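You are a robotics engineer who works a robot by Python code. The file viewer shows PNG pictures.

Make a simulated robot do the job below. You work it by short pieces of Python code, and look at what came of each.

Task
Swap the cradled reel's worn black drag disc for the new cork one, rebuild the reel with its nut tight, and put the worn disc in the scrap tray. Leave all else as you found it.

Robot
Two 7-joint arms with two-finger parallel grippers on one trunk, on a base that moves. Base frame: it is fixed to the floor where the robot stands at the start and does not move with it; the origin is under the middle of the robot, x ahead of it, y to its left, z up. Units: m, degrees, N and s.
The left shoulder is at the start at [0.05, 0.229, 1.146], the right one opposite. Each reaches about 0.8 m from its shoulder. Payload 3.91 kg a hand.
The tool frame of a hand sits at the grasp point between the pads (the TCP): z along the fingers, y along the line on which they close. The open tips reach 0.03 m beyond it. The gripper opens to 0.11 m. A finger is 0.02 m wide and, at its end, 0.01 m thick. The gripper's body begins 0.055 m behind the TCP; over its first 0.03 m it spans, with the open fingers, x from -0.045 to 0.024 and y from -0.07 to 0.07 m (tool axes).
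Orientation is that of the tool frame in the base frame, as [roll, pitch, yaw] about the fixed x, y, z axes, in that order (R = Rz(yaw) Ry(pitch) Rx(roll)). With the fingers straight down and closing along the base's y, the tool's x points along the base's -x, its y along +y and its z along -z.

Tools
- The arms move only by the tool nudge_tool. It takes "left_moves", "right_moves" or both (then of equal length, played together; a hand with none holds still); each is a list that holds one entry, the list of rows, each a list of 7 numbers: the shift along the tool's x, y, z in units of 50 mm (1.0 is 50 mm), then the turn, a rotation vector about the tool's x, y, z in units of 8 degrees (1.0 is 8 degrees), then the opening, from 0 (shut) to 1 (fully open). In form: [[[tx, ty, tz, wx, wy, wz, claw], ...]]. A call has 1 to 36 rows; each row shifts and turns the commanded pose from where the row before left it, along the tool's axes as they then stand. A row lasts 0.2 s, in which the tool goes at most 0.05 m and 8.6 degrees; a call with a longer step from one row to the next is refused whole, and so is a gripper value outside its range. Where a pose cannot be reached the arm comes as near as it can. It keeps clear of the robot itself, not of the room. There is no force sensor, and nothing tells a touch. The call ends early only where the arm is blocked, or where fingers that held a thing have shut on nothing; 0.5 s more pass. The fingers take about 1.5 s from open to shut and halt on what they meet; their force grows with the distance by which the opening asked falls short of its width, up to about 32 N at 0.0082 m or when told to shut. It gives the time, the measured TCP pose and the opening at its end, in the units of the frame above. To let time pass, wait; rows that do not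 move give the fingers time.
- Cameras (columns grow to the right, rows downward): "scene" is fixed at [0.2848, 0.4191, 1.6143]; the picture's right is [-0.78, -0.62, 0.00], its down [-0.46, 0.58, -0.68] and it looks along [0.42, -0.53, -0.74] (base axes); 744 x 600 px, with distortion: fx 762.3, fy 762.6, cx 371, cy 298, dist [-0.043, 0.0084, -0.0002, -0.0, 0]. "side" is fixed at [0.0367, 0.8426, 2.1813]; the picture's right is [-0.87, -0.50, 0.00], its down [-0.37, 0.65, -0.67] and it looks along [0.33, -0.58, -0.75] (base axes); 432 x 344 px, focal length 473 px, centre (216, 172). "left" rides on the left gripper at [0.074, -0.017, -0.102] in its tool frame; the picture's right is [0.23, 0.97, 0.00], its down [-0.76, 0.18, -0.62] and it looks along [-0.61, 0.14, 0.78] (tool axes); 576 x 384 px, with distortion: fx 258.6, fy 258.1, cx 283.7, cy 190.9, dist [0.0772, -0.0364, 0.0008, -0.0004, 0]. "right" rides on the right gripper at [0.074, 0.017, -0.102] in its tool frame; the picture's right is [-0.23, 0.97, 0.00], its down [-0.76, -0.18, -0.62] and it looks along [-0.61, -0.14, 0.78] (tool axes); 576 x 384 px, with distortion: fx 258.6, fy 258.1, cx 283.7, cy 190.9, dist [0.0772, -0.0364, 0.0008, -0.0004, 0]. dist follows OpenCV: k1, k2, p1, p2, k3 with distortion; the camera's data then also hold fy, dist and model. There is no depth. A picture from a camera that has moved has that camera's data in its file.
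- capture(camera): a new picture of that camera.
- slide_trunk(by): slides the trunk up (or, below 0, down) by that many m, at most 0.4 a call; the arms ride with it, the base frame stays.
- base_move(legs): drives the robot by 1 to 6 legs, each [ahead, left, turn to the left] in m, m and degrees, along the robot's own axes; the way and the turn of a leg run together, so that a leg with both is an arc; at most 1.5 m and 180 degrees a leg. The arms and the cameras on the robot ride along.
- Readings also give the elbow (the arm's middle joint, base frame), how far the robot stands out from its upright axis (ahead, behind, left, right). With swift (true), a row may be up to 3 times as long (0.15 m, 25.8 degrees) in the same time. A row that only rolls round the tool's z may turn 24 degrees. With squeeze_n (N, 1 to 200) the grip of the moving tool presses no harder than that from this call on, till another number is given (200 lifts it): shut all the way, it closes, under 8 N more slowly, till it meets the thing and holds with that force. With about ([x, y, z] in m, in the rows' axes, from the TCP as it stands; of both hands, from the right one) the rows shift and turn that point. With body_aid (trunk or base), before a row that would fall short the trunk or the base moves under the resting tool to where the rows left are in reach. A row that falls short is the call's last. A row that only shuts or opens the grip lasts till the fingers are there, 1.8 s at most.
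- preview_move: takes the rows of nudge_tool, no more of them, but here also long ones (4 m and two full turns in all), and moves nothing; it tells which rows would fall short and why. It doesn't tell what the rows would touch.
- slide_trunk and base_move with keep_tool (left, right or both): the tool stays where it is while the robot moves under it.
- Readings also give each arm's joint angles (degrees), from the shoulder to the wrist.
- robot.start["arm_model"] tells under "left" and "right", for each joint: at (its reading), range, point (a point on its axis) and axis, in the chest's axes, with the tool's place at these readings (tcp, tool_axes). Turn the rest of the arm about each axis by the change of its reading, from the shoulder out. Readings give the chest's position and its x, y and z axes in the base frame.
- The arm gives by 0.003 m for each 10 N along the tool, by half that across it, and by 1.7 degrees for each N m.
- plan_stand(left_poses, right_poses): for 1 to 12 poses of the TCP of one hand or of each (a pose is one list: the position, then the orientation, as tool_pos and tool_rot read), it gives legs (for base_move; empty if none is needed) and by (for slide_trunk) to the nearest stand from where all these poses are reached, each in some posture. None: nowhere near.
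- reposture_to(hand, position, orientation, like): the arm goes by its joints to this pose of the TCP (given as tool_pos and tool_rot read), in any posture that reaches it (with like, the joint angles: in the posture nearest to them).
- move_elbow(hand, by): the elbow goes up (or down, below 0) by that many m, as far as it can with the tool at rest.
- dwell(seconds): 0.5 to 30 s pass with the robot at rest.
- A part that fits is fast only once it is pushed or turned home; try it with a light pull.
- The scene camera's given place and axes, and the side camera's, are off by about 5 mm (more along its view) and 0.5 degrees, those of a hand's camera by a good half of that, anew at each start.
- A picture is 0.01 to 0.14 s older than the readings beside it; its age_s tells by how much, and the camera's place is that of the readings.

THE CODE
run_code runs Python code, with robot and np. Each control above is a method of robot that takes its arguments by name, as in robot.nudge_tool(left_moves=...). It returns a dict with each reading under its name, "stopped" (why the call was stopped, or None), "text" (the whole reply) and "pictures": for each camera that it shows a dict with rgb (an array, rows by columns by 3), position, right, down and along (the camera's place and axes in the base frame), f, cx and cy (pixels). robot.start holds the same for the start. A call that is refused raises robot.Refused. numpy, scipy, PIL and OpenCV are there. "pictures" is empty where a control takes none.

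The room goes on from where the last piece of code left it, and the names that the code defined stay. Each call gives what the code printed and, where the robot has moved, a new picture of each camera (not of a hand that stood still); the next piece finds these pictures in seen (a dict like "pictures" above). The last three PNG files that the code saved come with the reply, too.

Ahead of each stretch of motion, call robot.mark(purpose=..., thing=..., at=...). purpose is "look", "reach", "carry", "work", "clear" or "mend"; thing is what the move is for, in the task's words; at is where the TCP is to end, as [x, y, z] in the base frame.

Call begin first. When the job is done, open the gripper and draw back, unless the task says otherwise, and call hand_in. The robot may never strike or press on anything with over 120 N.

Request:
begin()

```text
The code runs in /workdir/runs/start0.
time: 0.0
left_tool_pos: [0.3247, 0.1362, 1.1223]
left_tool_rot: [-179.9, 0.0, -179.8]
left_finger_gap: 0.1101
left_joint angles: [101.5, 40.2, -67.9, 121.2, -66.0, 109.7, -92.9]
left_elbow: [0.2922, 0.412, 1.2014]
right_tool_pos: [0.3319, -0.1181, 1.0995]
right_tool_rot: [180.0, 0.0, -179.9]
right_finger_gap: 0.1101
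right_joint angles: [90.0, 34.0, -60.1, 121.2, -73.5, 115.2, -89.1]
right_elbow: [0.3161, -0.3863, 1.1568]
trunk travel left (down, up): [-0.366, 0.137]
robot x, y, heading: [0.0007, -0.0002, 0.0]
stands out: [0.386, 0.295, 0.482, 0.457]
chest position: [-0.0013, -0.0009, 1.1467]
chest axes: [[1.0, 0.0, 0.0], [0.0, 1.0, 0.0], [0.0, 0.0, 1.0]]
at 0 s; pictures: scene, right, left, side
```

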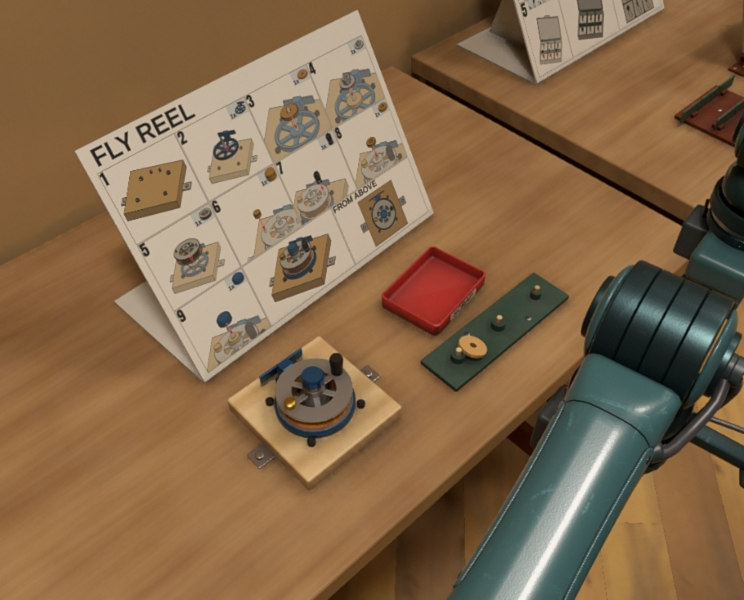

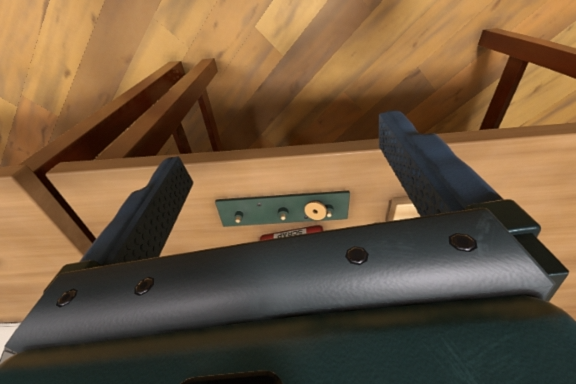

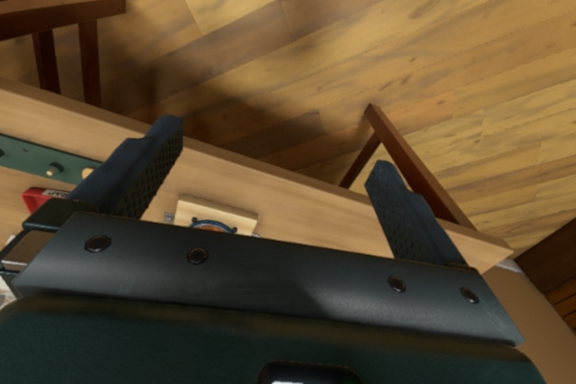

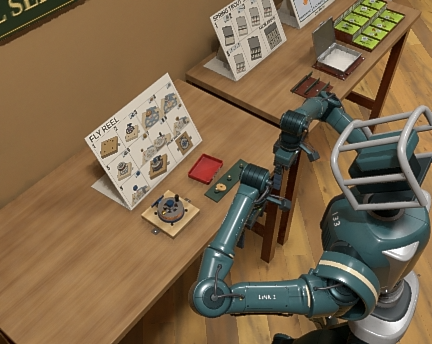

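```python
from PIL import Image
import cv2
print(robot.start.keys())
P=robot.start['pictures']
for k,v in P.items():
    print(k,{a:(b if a!='rgb' else b.shape) for a,b in v.items()})
def crop(img,box,s,name):
    im=Image.fromarray(img).crop(box)
    im=im.resize((int(im.width*s),int(im.height*s)),Image.LANCZOS); im.save(name)
sc=P['scene']['rgb']
crop(sc,(70,0,450,390),3.2,'card.png')
crop(sc,(220,320,420,500),6,'reel.png')
crop(sc,(370,235,590,400),5,'pegs.png')
print(robot.start['arm_model'])
```

```text
dict_keys(['stopped', 'text', 'time', 'left_tool_pos', 'left_tool_rot', 'left_finger_gap', 'left_joint angles', 'left_elbow', 'right_tool_pos', 'right_tool_rot', 'right_finger_gap', 'right_joint angles', 'right_elbow', 'trunk travel left (down, up)', 'robot x, y, heading', 'stands out', 'chest position', 'chest axes', 'pictures', 'arm_model'])
scene {'position': array([0.2848, 0.4191, 1.6143]), 'right': array([-0.7844, -0.6202,  0.    ]), 'down': array([-0.4575,  0.5786, -0.6752]), 'along': array([ 0.4188, -0.5297, -0.7376]), 'f': 762.3, 'cx': 371.0, 'cy': 298.0, 'fy': 762.6, 'dist': array([-0.043 ,  0.0084, -0.0002, -0.    ,  0.    ]), 'model': 'radial', 'age_s': 0.084, 'rgb': (600, 744, 3)}
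right {'position': array([ 0.2592, -0.1013,  1.202 ]), 'right': array([0.2274, 0.9738, 0.0028]), 'down': array([ 0.7614, -0.1797,  0.623 ]), 'along': array([ 0.6072, -0.1395, -0.7823]), 'f': 258.6, 'cx': 283.7, 'cy': 190.9, 'fy': 258.1, 'dist': array([ 0.0772, -0.0364,  0.0008, -0.0004,  0.    ]), 'model': 'radial', 'age_s': 0.114, 'rgb': (384, 576, 3)}
left {'position': array([0.2514, 0.1192, 1.226 ]), 'right': array([-0.2289,  0.9734, -0.001 ]), 'down': array([0.7608, 0.1796, 0.6237]), 'along': array([ 0.6072,  0.142 , -0.7817]), 'f': 258.6, 'cx': 283.7, 'cy': 190.9, 'fy': 258.1, 'dist': array([ 0.0772, -0.0364,  0.0008, -0.0004,  0.    ]), 'model': 'radial', 'age_s': 0.093, 'rgb': (384, 576, 3)}
side {'position': array([0.0367, 0.8426, 2.1813]), 'right': array([-0.8666, -0.499 ,  0.    ]), 'down': array([-0.3723,  0.6466, -0.6658]), 'along': array([ 0.3323, -0.577 , -0.7461]), 'f': 472.6, 'cx': 216.0, 'cy': 172.0, 'age_s': 0.087, 'rgb': (344, 432, 3)}
{'left': {'at': [101.47, 40.2, -67.87, 121.19, -65.96, 109.73, -92.92], 'range': [[-66.0, 170.0], [-23.0, 147.0], [-147.0, 147.0], [2.0, 144.0], [-164.0, 164.0], [-115.0, 115.0], [-172.0, 172.0]], 'point': [[0.05, 0.1646, 0.0], [0.05, 0.229, 0.0], [0.1196, 0.289, 0.0141], [0.2923, 0.4149, 0.0568], [0.3151, 0.3285, 0.097], [0.3252, 0.1368, 0.1662], [0.3252, 0.1367, 0.1112]], 'axis': [[0.0, -1.0, 0.0], [-0.1988, 0.0, 0.98], [-0.7486, -0.6454, -0.1519], [0.4225, -0.2878, -0.8594], [-0.0494, 0.9395, -0.3389], [0.9986, 0.0523, -0.0005], [0.0005, 0.0013, 1.0]], 'slides': [False, False, False, False, False, False, False], 'tcp': [0.3251, 0.1365, -0.0238], 'tool_axes': [[-1.0, -0.0014, 0.0005], [-0.0014, 1.0, -0.0013], [-0.0005, -0.0013, -1.0]]}, 'right': {'at': [89.96, 34.05, -60.05, 121.18, -73.46, 115.16, -89.11], 'range': [[-66.0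, 170.0], [-23.0, 147.0], [-147.0, 147.0], [2.0, 144.0], [-164.0, 164.0], [-115.0, 115.0], [-172.0, 172.0]], 'point': [[0.05, -0.1646, 0.0], [0.05, -0.229, 0.0], [0.1271, -0.2811, -0.0001], [0.3166, -0.3882, 0.0098], [0.3345, -0.3036, 0.056], [0.3317, -0.1191, 0.1431], [0.3317, -0.119, 0.0881]], 'axis': [[0.0, -1.0, 0.0], [-0.0007, 0.0, -1.0], [0.8286, -0.5599, -0.0006], [-0.2789, -0.4136, 0.8667], [-0.0136, 0.9041, 0.4271], [-0.9999, -0.0149, -0.0004], [0.0003, 0.0021, -1.0]], 'slides': [False, False, False, False, False, False, False], 'tcp': [0.3318, -0.1187, -0.0469], 'tool_axes': [[-1.0, 0.0006, -0.0003], [0.0006, 1.0, 0.0021], [0.0003, 0.0021, -1.0]]}}
at 0 s; pictures: card.png, reel.png, pegs.png
```

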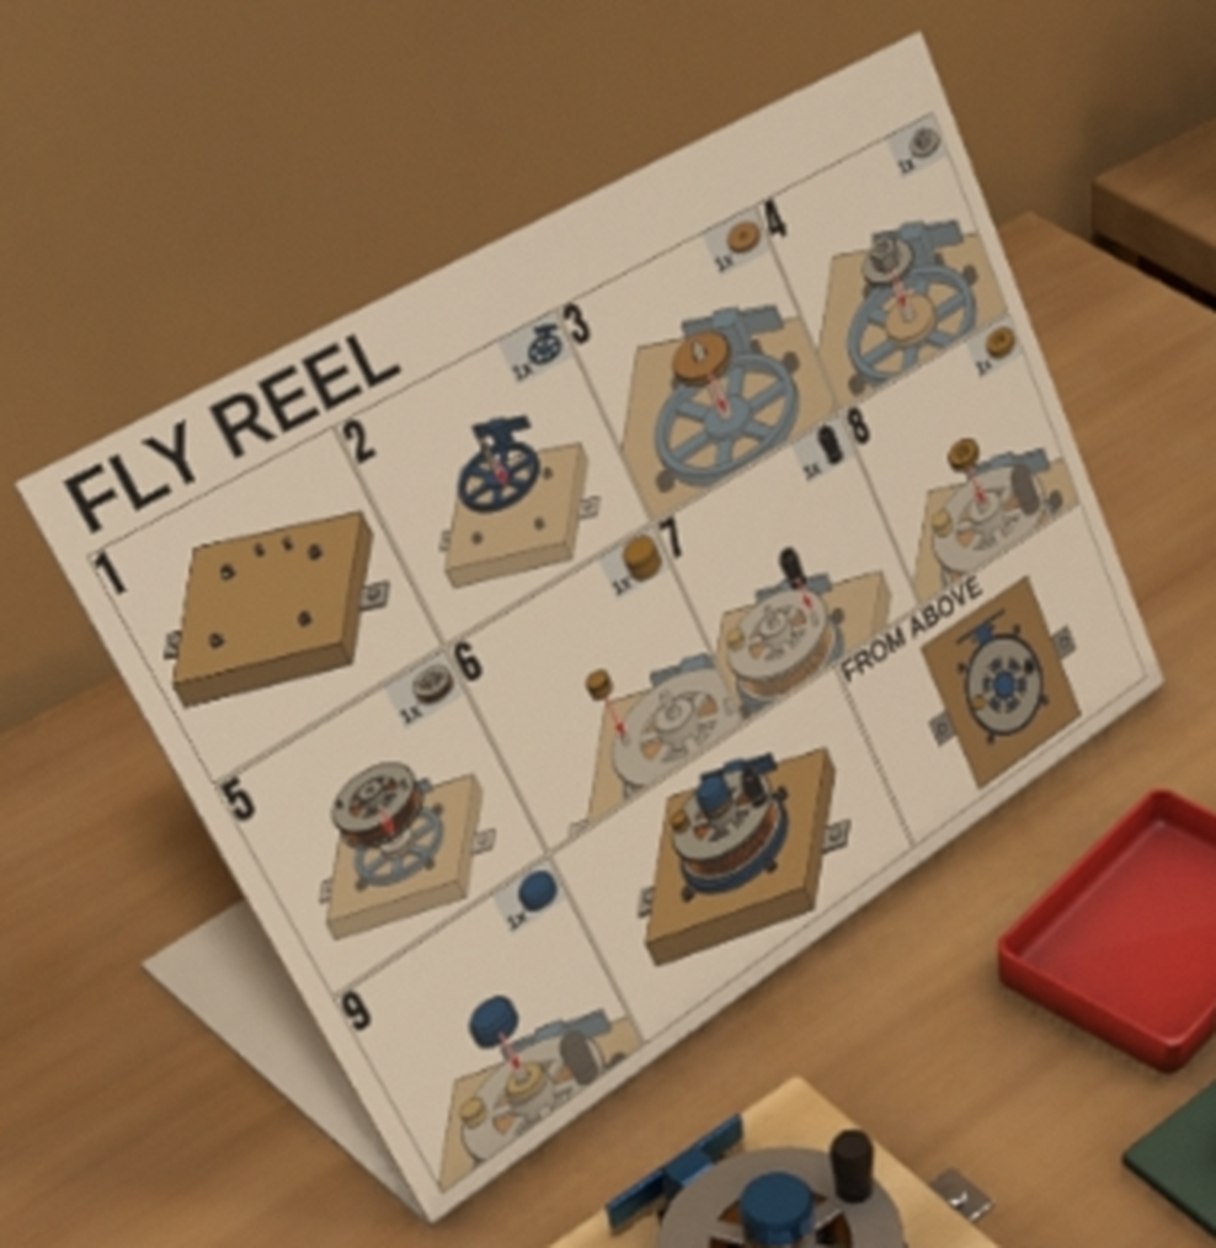

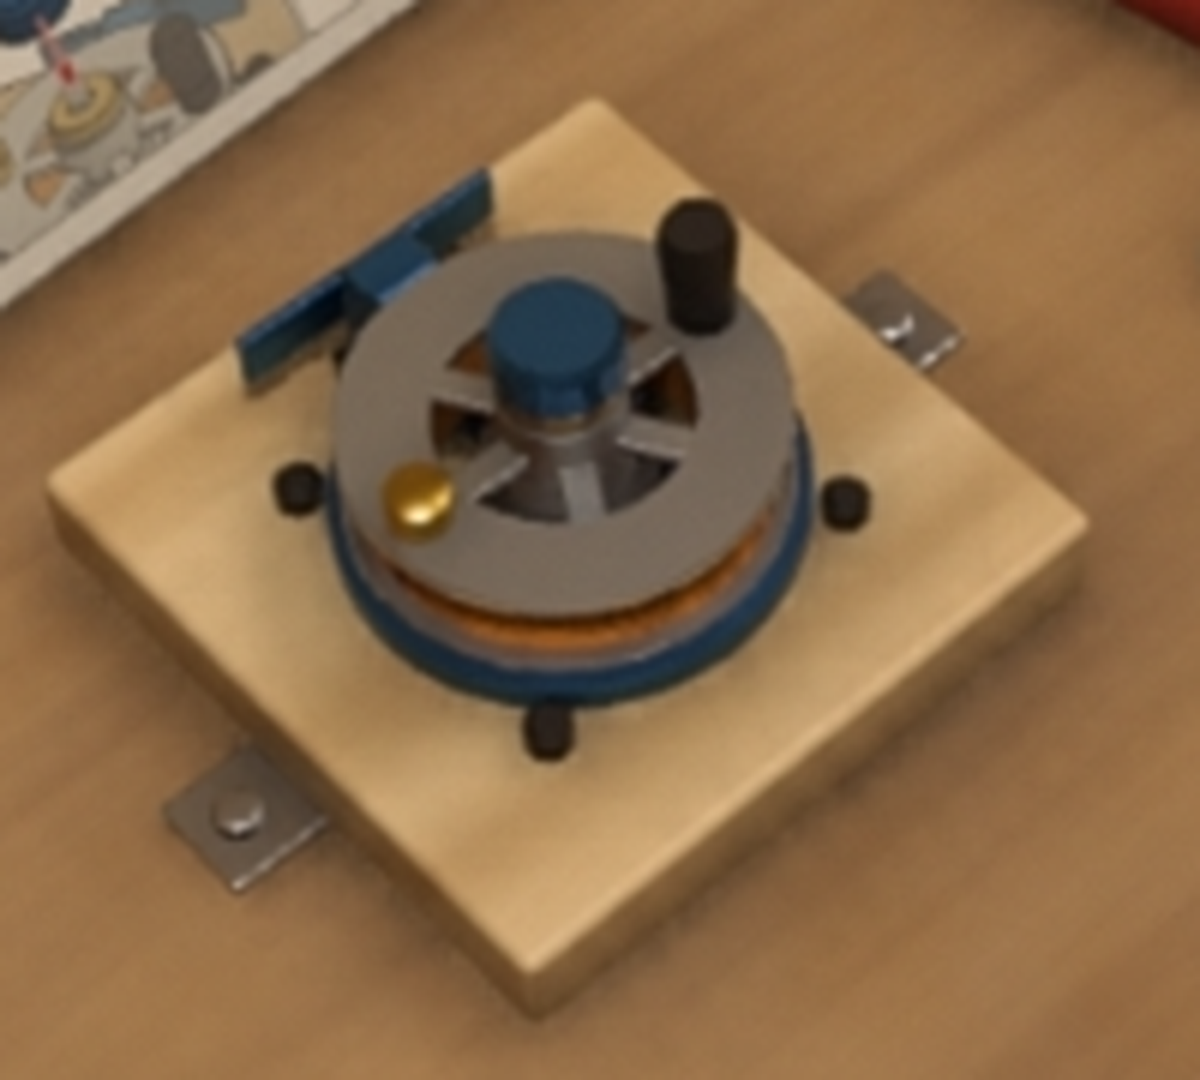

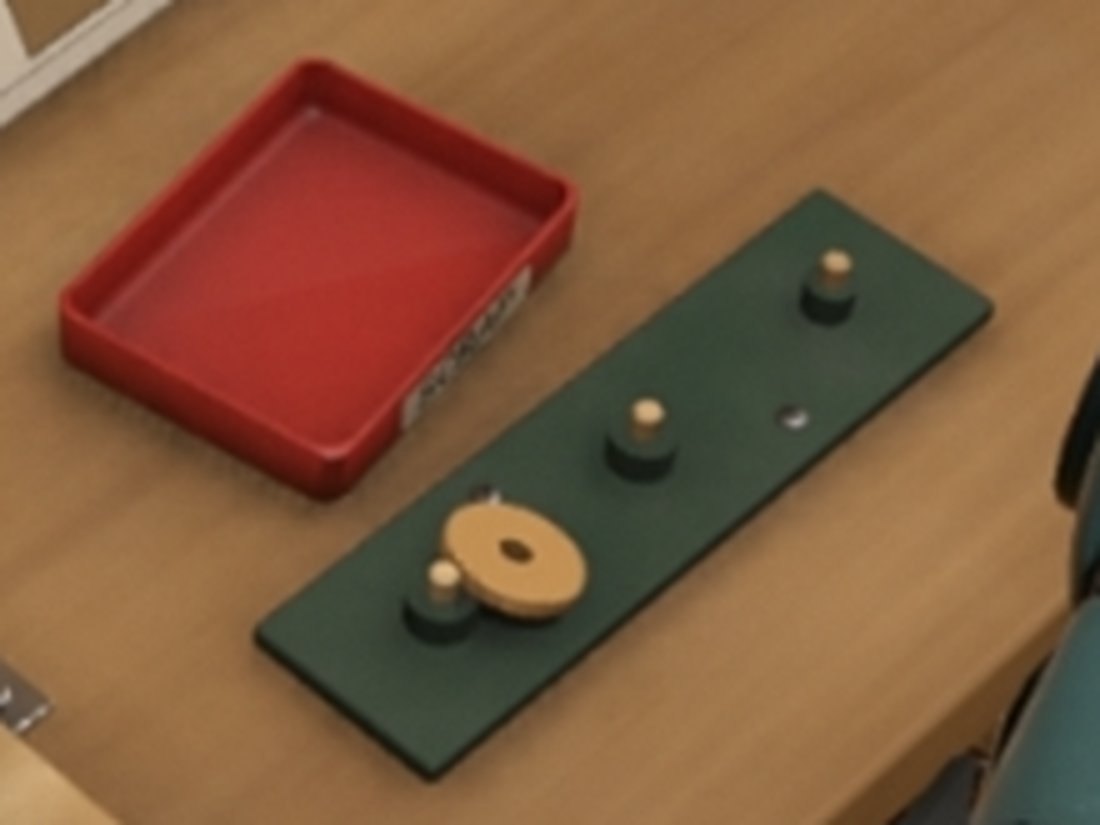

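```python
def avg(cam,n=8):
    ims=[]
    for i in range(n):
        r=robot.capture(camera=cam); p=r['pictures'][cam]; ims.append(p['rgb'].astype(float))
    p=dict(p); p['rgb']=np.clip(np.mean(ims,0),0,255).astype(np.uint8); p['f32']=np.mean(ims,0)
    return p
S0=avg('scene',12); R0=avg('right',8); L0=avg('left',8); D0=avg('side',8)
print(robot.capture(camera='scene')['text'])
sc=S0['rgb']
# rectify card
src=np.float32([[75,151],[358,10],[434,213],[205,382]])
W,H=1680,1200
M=cv2.getPerspectiveTransform(src,np.float32([[0,0],[W,0],[W,H],[0,H]]))
w=cv2.warpPerspective(sc,M,(W,H),flags=cv2.INTER_LANCZOS4)
Image.fromarray(w).save('card.png')
crop(R0['rgb'],(200,170,440,260),6,'r.png')
crop(D0['rgb'],(130,140,260,250),9,'d.png')
```

```text
taken
at 0 s; pictures: card.png, r.png, d.png
```

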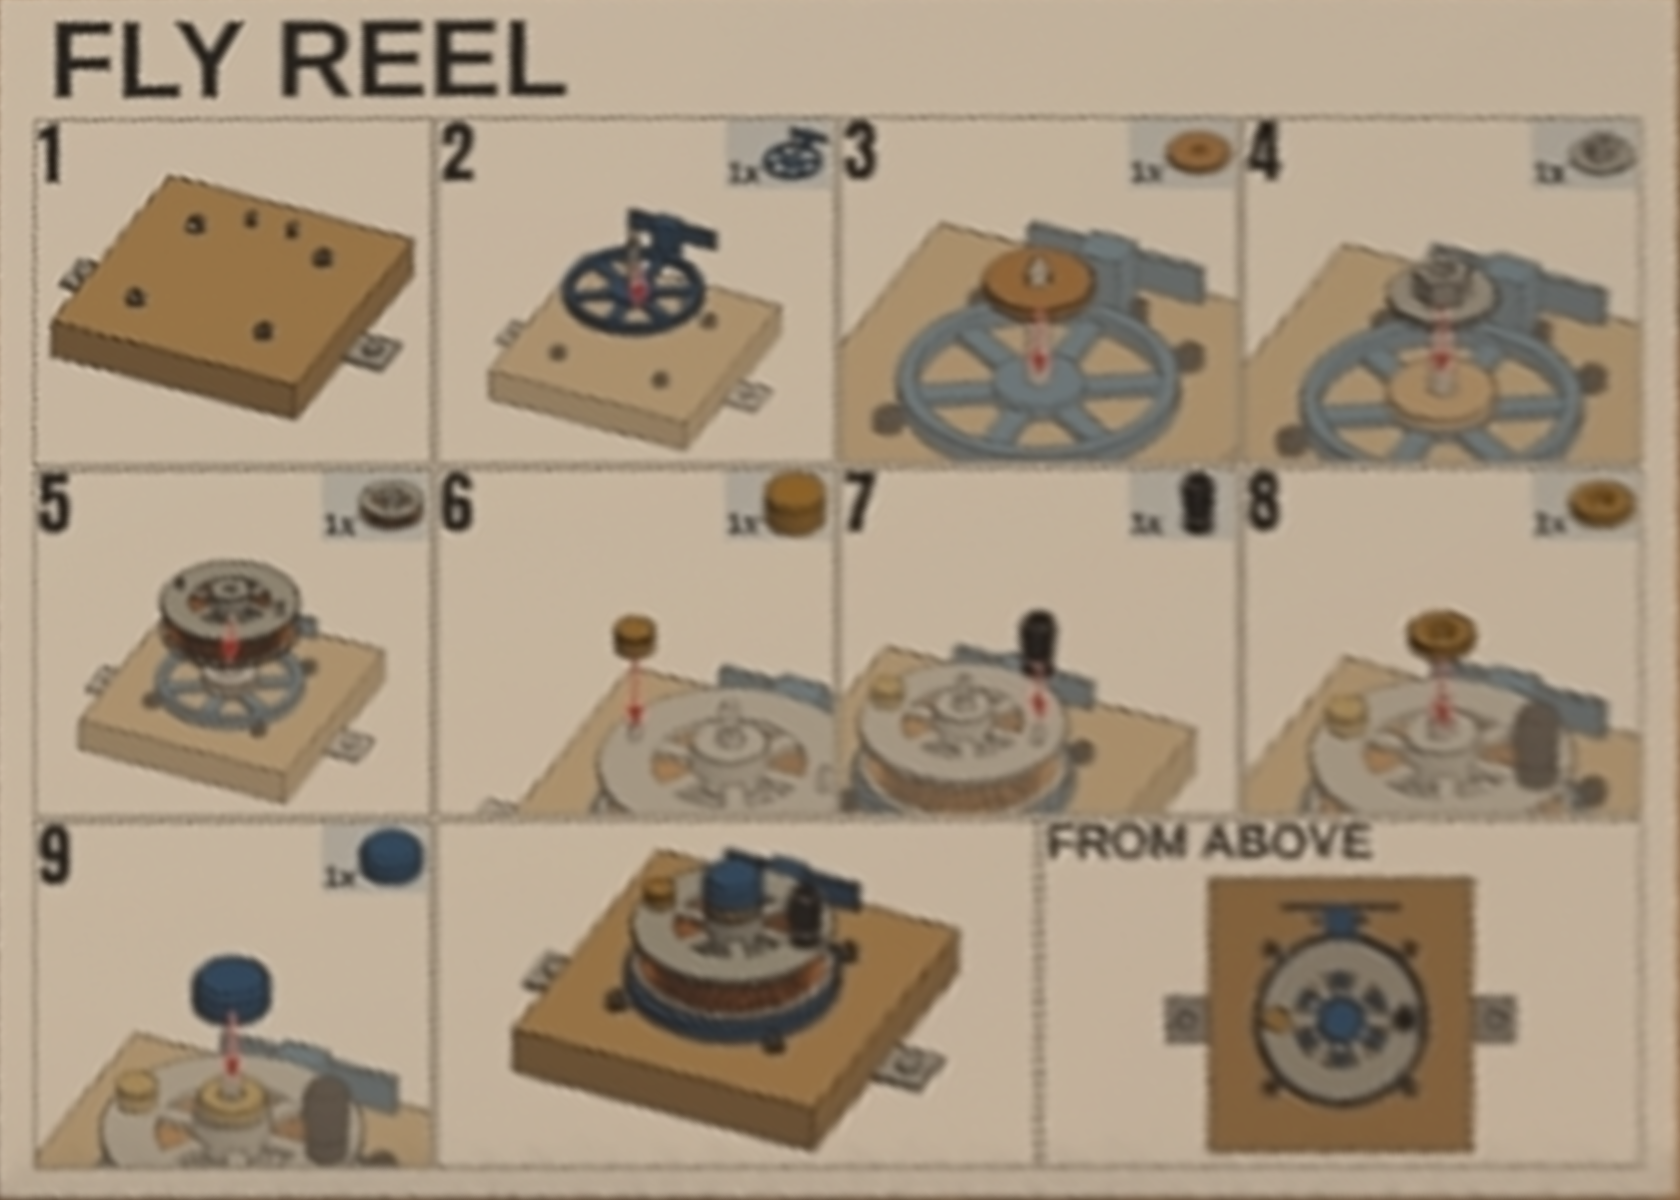

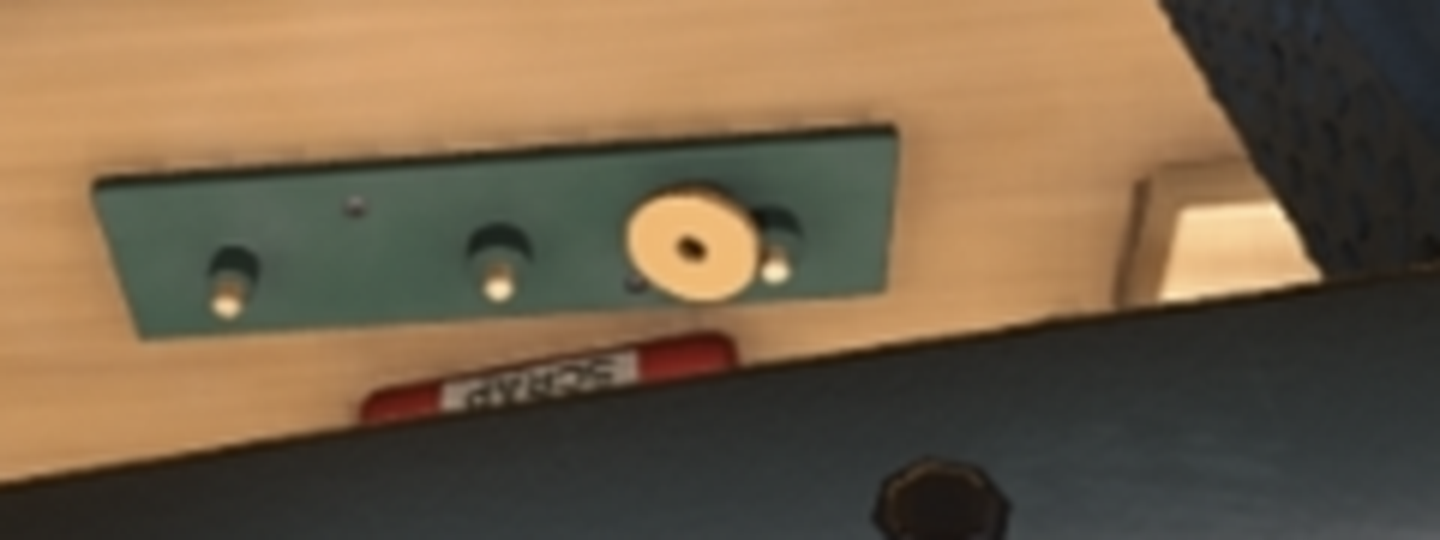

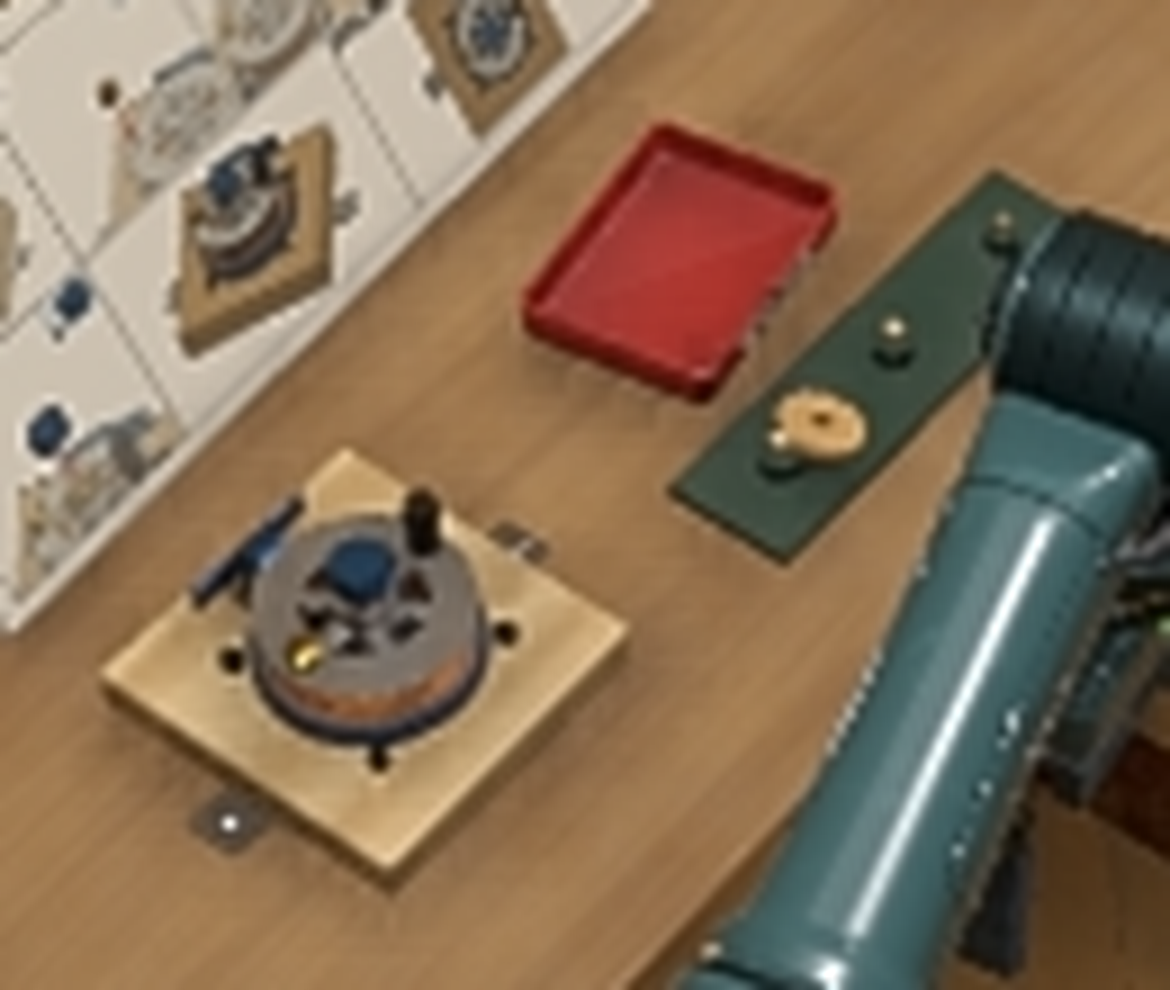

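```python
from scipy.spatial.transform import Rotation as Rot
from scipy.optimize import least_squares
np.set_printoptions(precision=4,suppress=True,linewidth=160)
def K(p): return np.array([[p['f'],0,p['cx']],[0,p.get('fy',p['f']),p['cy']],[0,0,1.]])
def Dd(p): return np.array(p.get('dist',np.zeros(5)),float)
def RC(p):
    R=np.array([p['right'],p['down'],p['along']],float).T
    u,_,vt=np.linalg.svd(R); return u@vt
def proj(p,X):
    X=np.atleast_2d(np.array(X,float)); Y=(X-p['position'])@RC(p)
    x=Y[:,0]/Y[:,2]; y=Y[:,1]/Y[:,2]; k1,k2,p1,p2,k3=Dd(p); r2=x*x+y*y
    c=1+k1*r2+k2*r2**2+k3*r2**3
    xd=x*c+2*p1*x*y+p2*(r2+2*x*x); yd=y*c+p1*(r2+2*y*y)+2*p2*x*y
    return np.stack([p['f']*xd+p['cx'],p.get('fy',p['f'])*yd+p['cy']],1)
def ray(p,uv):
    q=cv2.undistortPointsIter(np.array(uv,float).reshape(1,1,2),K(p),Dd(p),None,None,(3,50,1e-9)).ravel()
    d=RC(p)@np.array([q[0],q[1],1]); return np.array(p['position'],float),d/np.linalg.norm(d)
def onz(p,uv,z):
    o,d=ray(p,uv); return o+d*(z-o[2])/d[2]
def tri(obs):
    A=np.zeros((3,3));b=np.zeros(3)
    for p,uv in obs:
        o,d=ray(p,uv); M=np.eye(3)-np.outer(d,d); A+=M; b+=M@o
    X=np.linalg.solve(A,b)
    return X,[np.round(proj(p,X)[0]-uv,1) for p,uv in obs]
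def cc(box,s): return lambda u,v:(box[0]+u/s-0.5,box[1]+v/s-0.5)
cs=cc((370,235),5); cr=cc((200,170),6); cd=cc((130,140),9); cre=cc((220,320),6)
pts={'peg1':[(S0,cs(444,574)),(R0,cr(775,270)),(D0,cd(779,438))],
'peg2':[(S0,cs(648,412)),(R0,cr(498,288)),(D0,cd(894,327))],
'peg3':[(S0,cs(836,263)),(R0,cr(227,305))],
'c1':[(S0,cs(432,772)),(R0,cr(897,134)),(D0,cd(786,560))],
'c2':[(S0,cs(254,632)),(R0,cr(886,291)),(D0,cd(668,488))],
'c3':[(S0,cs(818,187)),(R0,cr(142,339)),(D0,cd(995,170))],
'c4':[(S0,cs(994,304)),(R0,cr(94,190))],
'cork':[(S0,cs(516,550)),(R0,cr(691,248)),(D0,cd(822,420))],
'cradle':[(S0,cre(1088,520)),(R0,cr(1180,207)),(D0,cd(628,627))],
}
for k,v in pts.items():
    print(k,*tri(v[:2]), '|', *tri(v))
print('nut',tri([(S0,cre(556,328)),(D0,cd(360,562))]))
print('crad2',tri([(S0,cre(533,968)),(D0,cd(388,866))]))
crop(L0['rgb'],(0,120,300,260),5,'l.png')
```

```text
peg1 [ 0.5581 -0.0954  0.8983] [array([-0.1, -0.7]), array([ 0.2, -0.5])] | [ 0.567  -0.0953  0.8899] [array([-6.9,  0.1]), array([ 0.2, -0.2]), array([ 2.3, -0.4])]
peg2 [ 0.5466 -0.1691  0.8994] [array([-0.1, -0.7]), array([ 0.2, -0.5])] | [ 0.5561 -0.1707  0.8895] [array([-6.9,  0.1]), array([ 0.7, -0.5]), array([ 2.4, -0.7])]
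peg3 [ 0.535  -0.242   0.9003] [array([-0. , -0.6]), array([ 0.2, -0.5])] | [ 0.535  -0.242   0.9003] [array([-0. , -0.6]), array([ 0.2, -0.5])]
c1 [ 0.5342 -0.0576  0.8793] [array([-0.2, -0.8]), array([ 0.2, -0.6])] | [ 0.5421 -0.0566  0.8711] [array([-6.7,  0.5]), array([ 0.2, -0.2]), array([ 2.2, -0.5])]
c2 [ 0.5915 -0.0651  0.88  ] [array([-0.2, -0.9]), array([ 0.2, -0.6])] | [ 0.6004 -0.0643  0.8716] [array([-6.8,  0.1]), array([ 0.1, -0.4]), array([ 2.2, -0.5])]
c3 [ 0.5587 -0.2791  0.8831] [array([ 0. , -0.3]), array([ 0.1, -0.2])] | [ 0.5686 -0.2832  0.8725] [array([-6. ,  0.2]), array([ 1.1, -0.4]), array([ 2.4, -0.7])]
c4 [ 0.5006 -0.2698  0.884 ] [array([-0. , -0.5]), array([ 0.2, -0.4])] | [ 0.5006 -0.2698  0.884 ] [array([-0. , -0.5]), array([ 0.2, -0.4])]
cork [ 0.5505 -0.1165  0.8926] [array([-0.1, -0.6]), array([ 0.2, -0.4])] | [ 0.5595 -0.1168  0.8837] [array([-6.8,  0.3]), array([ 0.3, -0.2]), array([ 2.3, -0.5])]
cradle [0.5651 0.0101 0.8926] [array([-0.1, -0.5]), array([ 0.1, -0.3])] | [0.5726 0.0122 0.8857] [array([-6.7,  0.7]), array([-0.2,  0.1]), array([ 2.2, -0.4])]
nut (array([ 0.731 , -0.0165,  0.7889]), [array([-0.4, -1. ]), array([0.2, 0.4])])
crad2 (array([0.6214, 0.1182, 0.8167]), [array([-3.5, -2.8]), array([1.3, 0.8])])
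at 0 s; pictures: l.png
```

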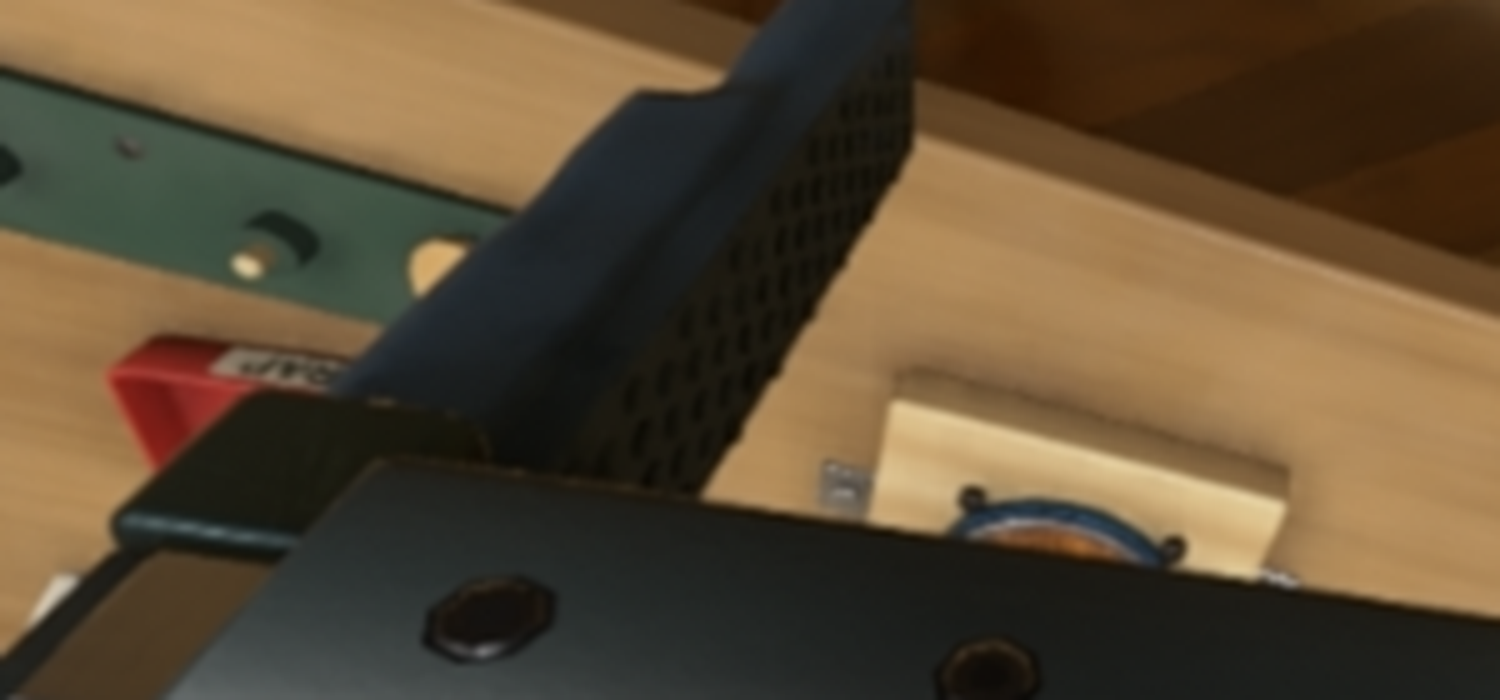

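```python
cl=cc((0,120),5)
print(tri([(R0,cr(498,288)),(L0,cl(247,265))]), tri([(S0,cs(648,412)),(L0,cl(247,265))]))
print(tri([(R0,cr(1180,207)),(L0,cl(893,401))]), tri([(S0,cre(1088,520)),(L0,cl(893,401))]))
print(tri([(S0,cre(533,968)),(L0,cl(1286,504))]))
for z in (0.8926,):
  C=[onz(S0,cre(*u),z) for u in [(1088,520),(533,968),(48,484),(594,96)]]
  print(np.array(C),[np.linalg.norm(C[i]-C[i-1]) for i in range(4)])
  print(onz(S0,cre(575,495),z))
for z in (0.92,0.93,0.94,0.95,0.96):
  print(z,onz(S0,cre(556,328),z),onz(S0,cre(565,422),z))
print('card',[onz(S0,u,0.875) for u in [(205,382),(434,213),(115,300)]])
crop(S0['rgb'],(255,340,375,455),10,'reel.png')
crop(S0['rgb'],(435,300,525,380),13,'pegs.png')
```

```text
(array([ 0.5547, -0.1713,  0.8934]), [array([0.1, 0.6]), array([ 0.2, -0.6])]) (array([ 0.5423, -0.1595,  0.9088]), [array([-0.3,  0.5]), array([-0.7,  0.1])])
(array([0.5704, 0.0113, 0.8897]), [array([0.1, 0.8]), array([ 0.2, -0.7])]) (array([0.5617, 0.0147, 0.9004]), [array([ 0.1, -0.2]), array([ 0.2, -0.1])])
(array([0.583 , 0.1479, 0.8968]), [array([ 0. , -0.7]), array([ 0.3, -0.2])])
[[ 0.5646  0.0106  0.8926]
 [ 0.5843  0.1469  0.8926]
 [ 0.7251  0.1273  0.8926]
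 [ 0.7064 -0.0102  0.8926]] [np.float64(0.143360098946902), np.float64(0.1377716983386591), np.float64(0.1422084709318893), np.float64(0.1386901806201354)]
[0.6446 0.0666 0.8926]
0.92 [0.6588 0.0535 0.92  ] [0.6431 0.0688 0.92  ]
0.93 [0.6534 0.0588 0.93  ] [0.638  0.0738 0.93  ]
0.94 [0.648 0.064 0.94 ] [0.6328 0.0789 0.94  ]
0.95 [0.6426 0.0693 0.95  ] [0.6277 0.0839 0.95  ]
0.96 [0.6372 0.0746 0.96  ] [0.6225 0.089  0.96  ]
card [array([0.7759, 0.1184, 0.875 ]), array([ 0.7368, -0.3015,  0.875 ]), array([0.967 , 0.1003, 0.875 ])]
at 0 s; pictures: reel.png, pegs.png
```

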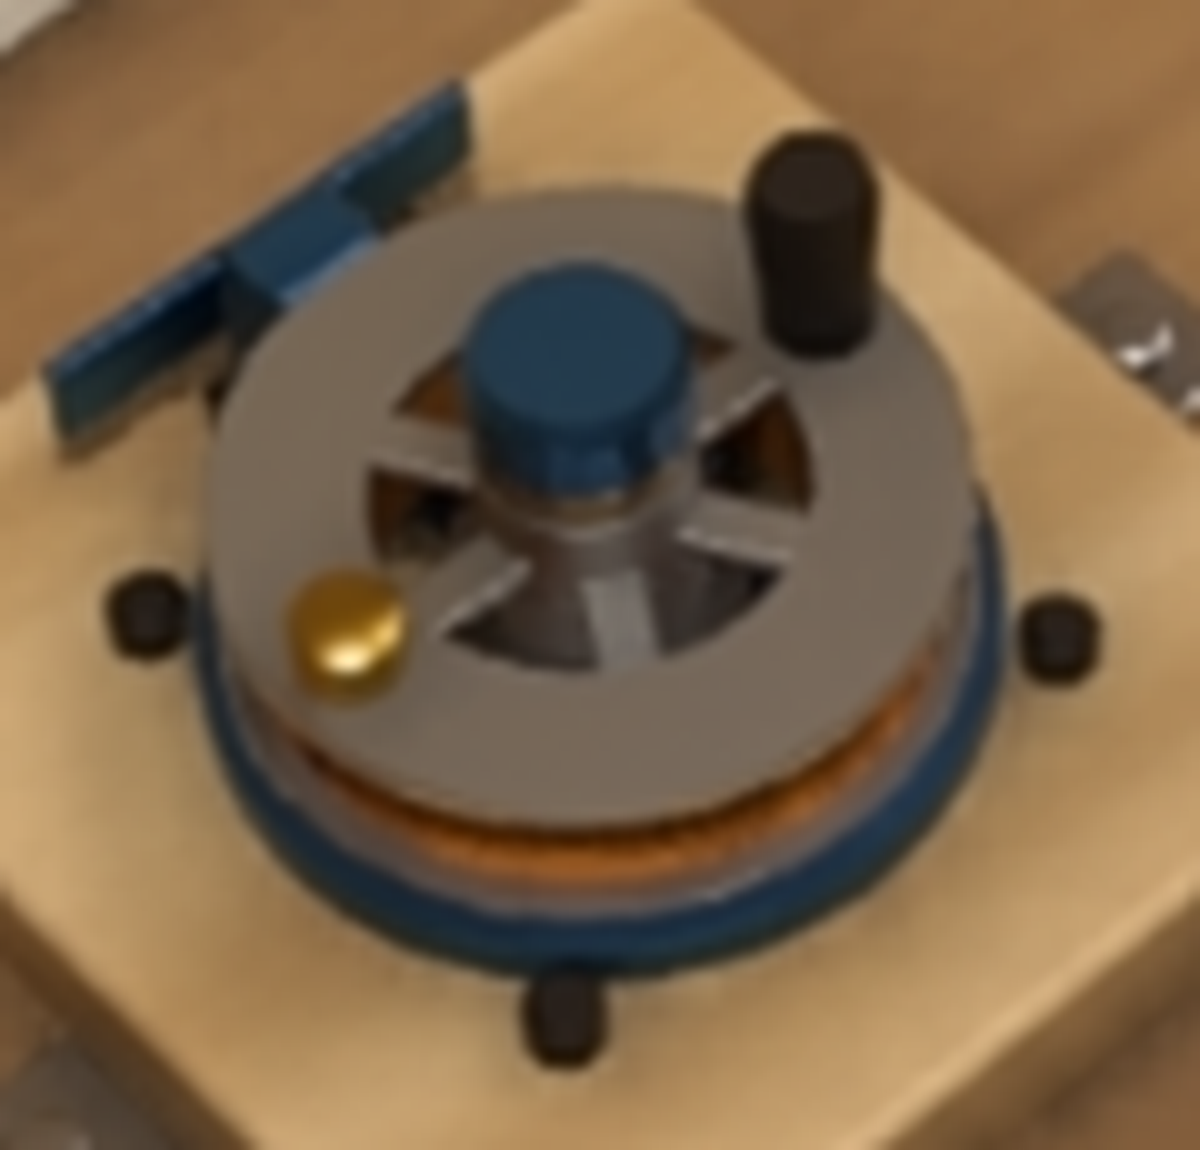

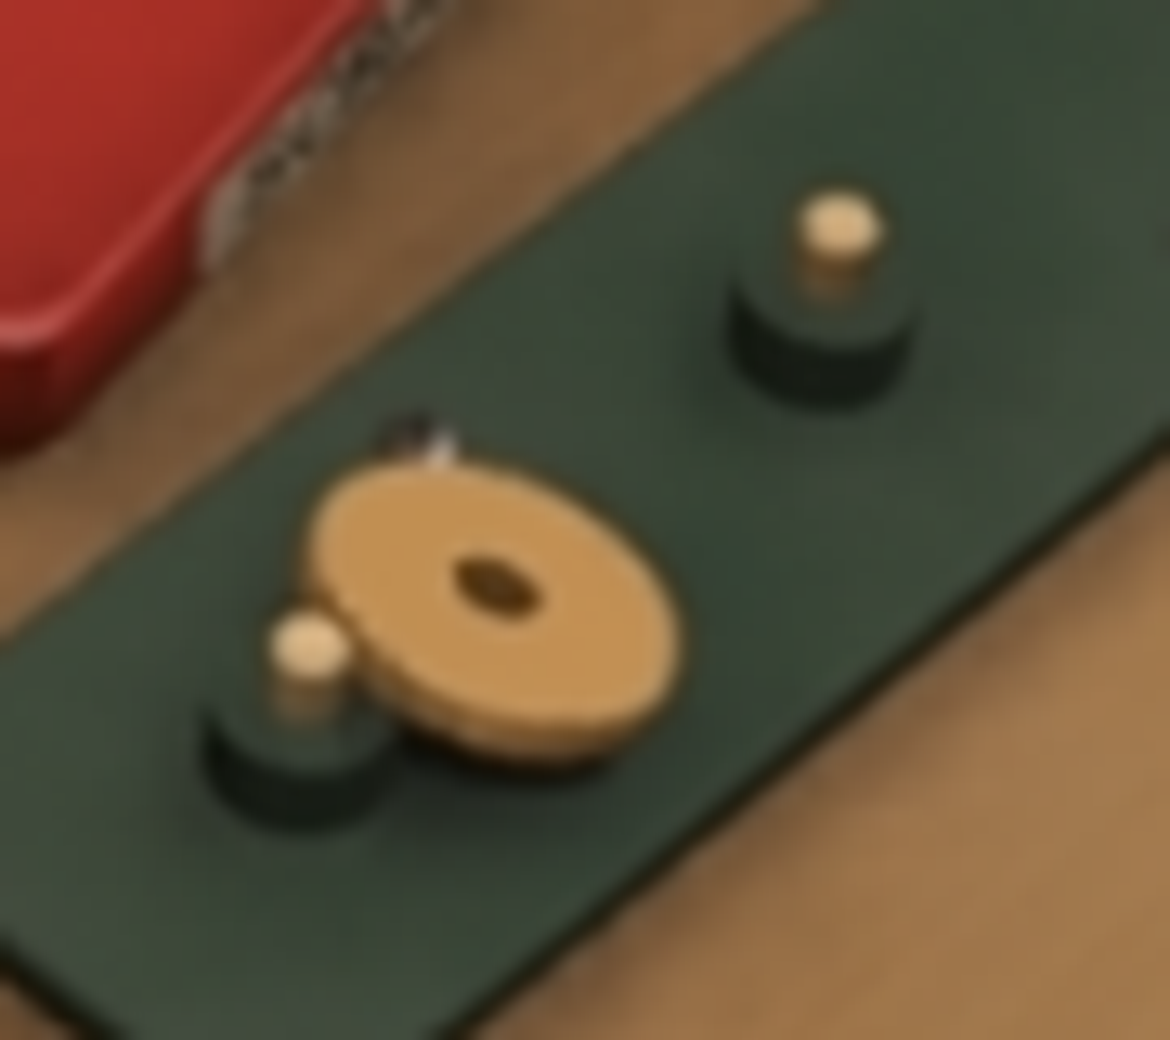

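```python
def Rdown(az):  # tool x azimuth (deg), fingers down
    a=np.radians(az); x=np.array([np.cos(a),np.sin(a),0]); z=np.array([0,0,-1.]); return np.array([x,np.cross(z,x),z]).T
def rpy(R): return Rot.from_matrix(R).as_euler('xyz',degrees=True)
def Rm(e): return Rot.from_euler('xyz',e,degrees=True).as_matrix()
def pose(p,R): return [float(v) for v in list(p)+list(rpy(R))]
print('edge',[onz(S0,u,0.872) for u in [(322,600),(530,412),(685,222),(395,68)]])
print('tray',[onz(S0,cs(*u),0.89) for u in [(60,300),(312,55),(580,188),(335,468)]])
print('bracket',onz(S0,cre(965,338),0.874),onz(S0,cre(885,270),0.874))
c10=cc((255,340),10)
for z in (0.917,0.92): print('knob base',onz(S0,c10(817,312),z),'spoolc',onz(S0,c10(592,505),z))
for z in (0.935,0.94,0.945): print('knob top',onz(S0,c10(812,178),z),'nut',onz(S0,c10(577,348),z))
rp=[pose((0.645,0.067,0.93),Rdown(82)),pose((0.535,-0.242,0.92),Rdown(82)),pose((0.62,-0.33,0.91),Rdown(82)),pose((0.55,-0.125,0.915),Rot.from_euler('x',18,degrees=True).as_matrix()@Rdown(82))]
lp=[pose((0.645,0.067,0.965),Rdown(a)) for a in (170,260,350,80)]
print(robot.plan_stand(left_poses=lp,right_poses=rp))
AM=robot.start['arm_model']
def fk(h,q):
    m=AM[h]; R=np.eye(3); t=np.zeros(3); pts=[]
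    for i in range(7):
        a=np.array(m['axis'][i]); a=a/np.linalg.norm(a); p=np.array(m['point'][i])
        pts.append(R@p+t)
        Ri=Rot.from_rotvec(a*np.radians(q[i]-m['at'][i])).as_matrix()
        t=t+R@(p-Ri@p); R=R@Ri
    return R@np.array(m['tcp'])+t,R@np.array(m['tool_axes']).T,np.array(pts)
def ik(h,p,R,chest,q0=None):
    m=AM[h]; q0=np.array(m['at'] if q0 is None else q0); rg=np.array(m['range'])
    def f(q):
        a,b,_=fk(h,q); return np.r_[(a+chest-p)*1000,Rot.from_matrix(b@R.T).as_rotvec()*300,(q-q0)[:6]*0.01]
    s=least_squares(f,np.clip(q0,rg[:,0]+1,rg[:,1]-1),bounds=(rg[:,0],rg[:,1])); return s.x.round(0),round(np.abs(s.fun[:6]).max(),2),fk(h,s.x)[2][3]+chest
for ch in ([0.15,0,1.146],[0.15,0.03,1.146],[0.15,0.0,1.22]):
    ch=np.array(ch); print(ch)
    for p in rp: print(' R',*ik('right',np.array(p[:3]),Rm(p[3:]),ch))
    for p in lp[:1]: print(' L',*ik('left',np.array(p[:3]),Rm(p[3:]),ch))
```

```text
edge [array([0.4965, 0.2283, 0.872 ]), array([ 0.4495, -0.0877,  0.872 ]), array([ 0.439 , -0.5175,  0.872 ]), array([ 1.0261, -0.5894,  0.872 ])]
tray [array([ 0.6892, -0.1143,  0.89  ]), array([ 0.691 , -0.2297,  0.89  ]), array([ 0.6055, -0.2322,  0.89  ]), array([ 0.6007, -0.1117,  0.89  ])]
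bracket [ 0.6175 -0.0198  0.874 ] [ 0.6408 -0.0233  0.874 ]
knob base [0.6421 0.0312 0.917 ] spoolc [0.6445 0.0674 0.917 ]
knob base [0.6406 0.0329 0.92  ] spoolc [0.643  0.0689 0.92  ]
knob top [0.6455 0.0271 0.935 ] nut [0.6505 0.0615 0.935 ]
knob top [0.6428 0.03   0.94  ] nut [0.6478 0.0642 0.94  ]
knob top [0.6402 0.0329 0.945 ] nut [0.6452 0.0668 0.945 ]
{'stopped': None, 'text': 'legs: [[0.225, 0.0, 0.0]]\nby: 0.0', 'legs': [[0.225, 0.0, 0.0]], 'by': 0.0, 'pictures': {}}
[0.15  0.    1.146]
 R [  82.   -2.  -82.   65. -101.   94.  -16.] 0.0 [ 0.5064 -0.1993  1.1042]
 R [  68.   60.  -72.  121. -100.   95.  -23.] 0.0 [ 0.3627 -0.4874  1.0886]
 R [  70.   60.  -72.   97. -100.   92.  -47.] 0.0 [ 0.364  -0.4875  1.0928]
 R [ 63.  47. -68. 116. -98.  83. -17.] 0.0 [ 0.4045 -0.4431  1.0517]
 L [  88.   22.  -86.   86.  -92.   93. -126.] 0.0 [0.4947 0.3268 1.1377]
[0.15  0.03  1.146]
 R [  81.    4.  -81.   71. -101.   95.  -16.] 0.0 [ 0.5073 -0.1995  1.1001]
 R [ 68.  65. -72. 120. -99.  93. -28.] 0.0 [ 0.3411 -0.4713  1.0964]
 R [ 70.  63. -71.  95. -99.  91. -51.] 0.0 [ 0.3517 -0.4656  1.0969]
 R [ 63.  52. -67. 117. -95.  82. -22.] 0.0 [ 0.3855 -0.4327  1.0593]
 L [  89.   17.  -86.   83.  -92.   93. -125.] 0.0 [0.5021 0.3311 1.1396]
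[0.15 0.   1.22]
 R [  75.   -3.  -86.   62. -105.   87.  -18.] 0.0 [ 0.4985 -0.1947  1.141 ]
 R [  61.   59.  -78.  117. -109.   86.  -25.] 0.0 [ 0.3584 -0.4836  1.1387]
 R [  63.   58.  -75.   93. -104.   83.  -48.] 0.0 [ 0.3639 -0.4815  1.1432]
 R [  56.   46.  -73.  112. -105.   75.  -21.] 0.0 [ 0.393  -0.4401  1.0988]
 L [  81.   22.  -89.   85.  -98.   87. -127.] 0.0 [0.492  0.3251 1.1755]
at 0 s; pictures: scene, side
```

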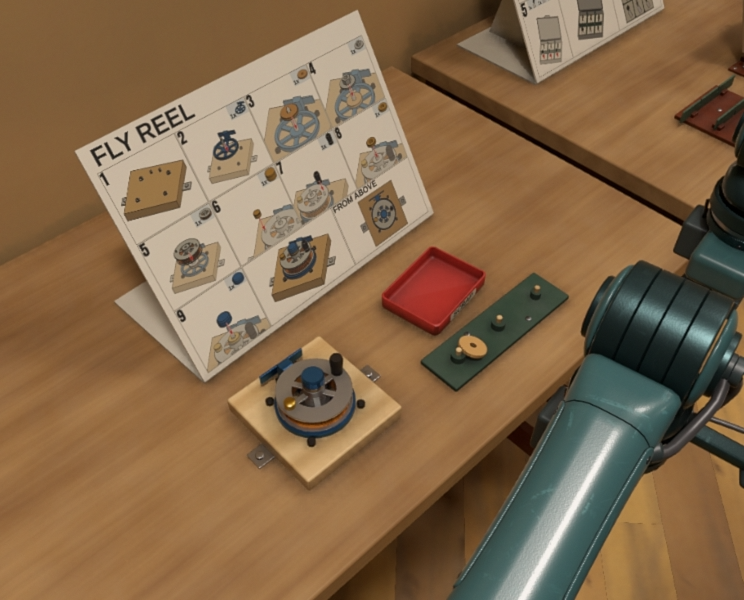

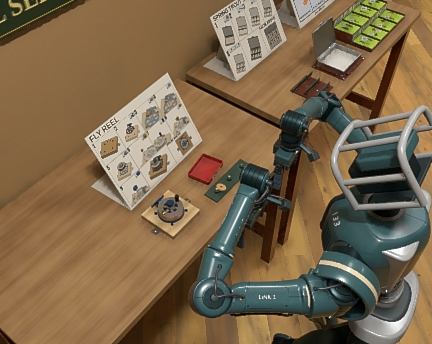

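```python
robot.mark(purpose="reach",thing="reel's nut",at=[0.525,0.156,1.122])
r=robot.base_move(legs=[[0.20,0.02,0]])
print(r['text'])
last=r
R1=avg('right',6); L1=avg('left',6); S1=avg('scene',4)
st1=r
crop(R1['rgb'],(0,0,576,260),2.8,'r.png'); crop(L1['rgb'],(0,0,576,260),2.8,'l.png')
```

```text
time: 1.9
left_tool_pos: [0.5237, 0.1582, 1.1226]
left_tool_rot: [-179.9, -0.1, -179.8]
left_finger_gap: 0.1101
left_joint angles: [101.5, 40.2, -67.9, 121.2, -66.0, 109.7, -92.9]
left_elbow: [0.491, 0.4355, 1.2007]
right_tool_pos: [0.5304, -0.0979, 1.099]
right_tool_rot: [180.0, 0.0, -179.9]
right_finger_gap: 0.1101
right_joint angles: [90.0, 34.0, -60.1, 121.2, -73.5, 115.2, -89.1]
right_elbow: [0.5129, -0.3681, 1.1544]
trunk travel left (down, up): [-0.366, 0.137]
robot x, y, heading: [0.1974, 0.0217, 0.0]
stands out: [0.387, 0.295, 0.482, 0.457]
chest position: [0.1991, 0.0203, 1.1455]
chest axes: [[1.0, 0.0, -0.0004], [0.0, 1.0, -0.0001], [0.0004, 0.0001, 1.0]]
at 2 s; pictures: scene, right, left, side, r.png, l.png
```

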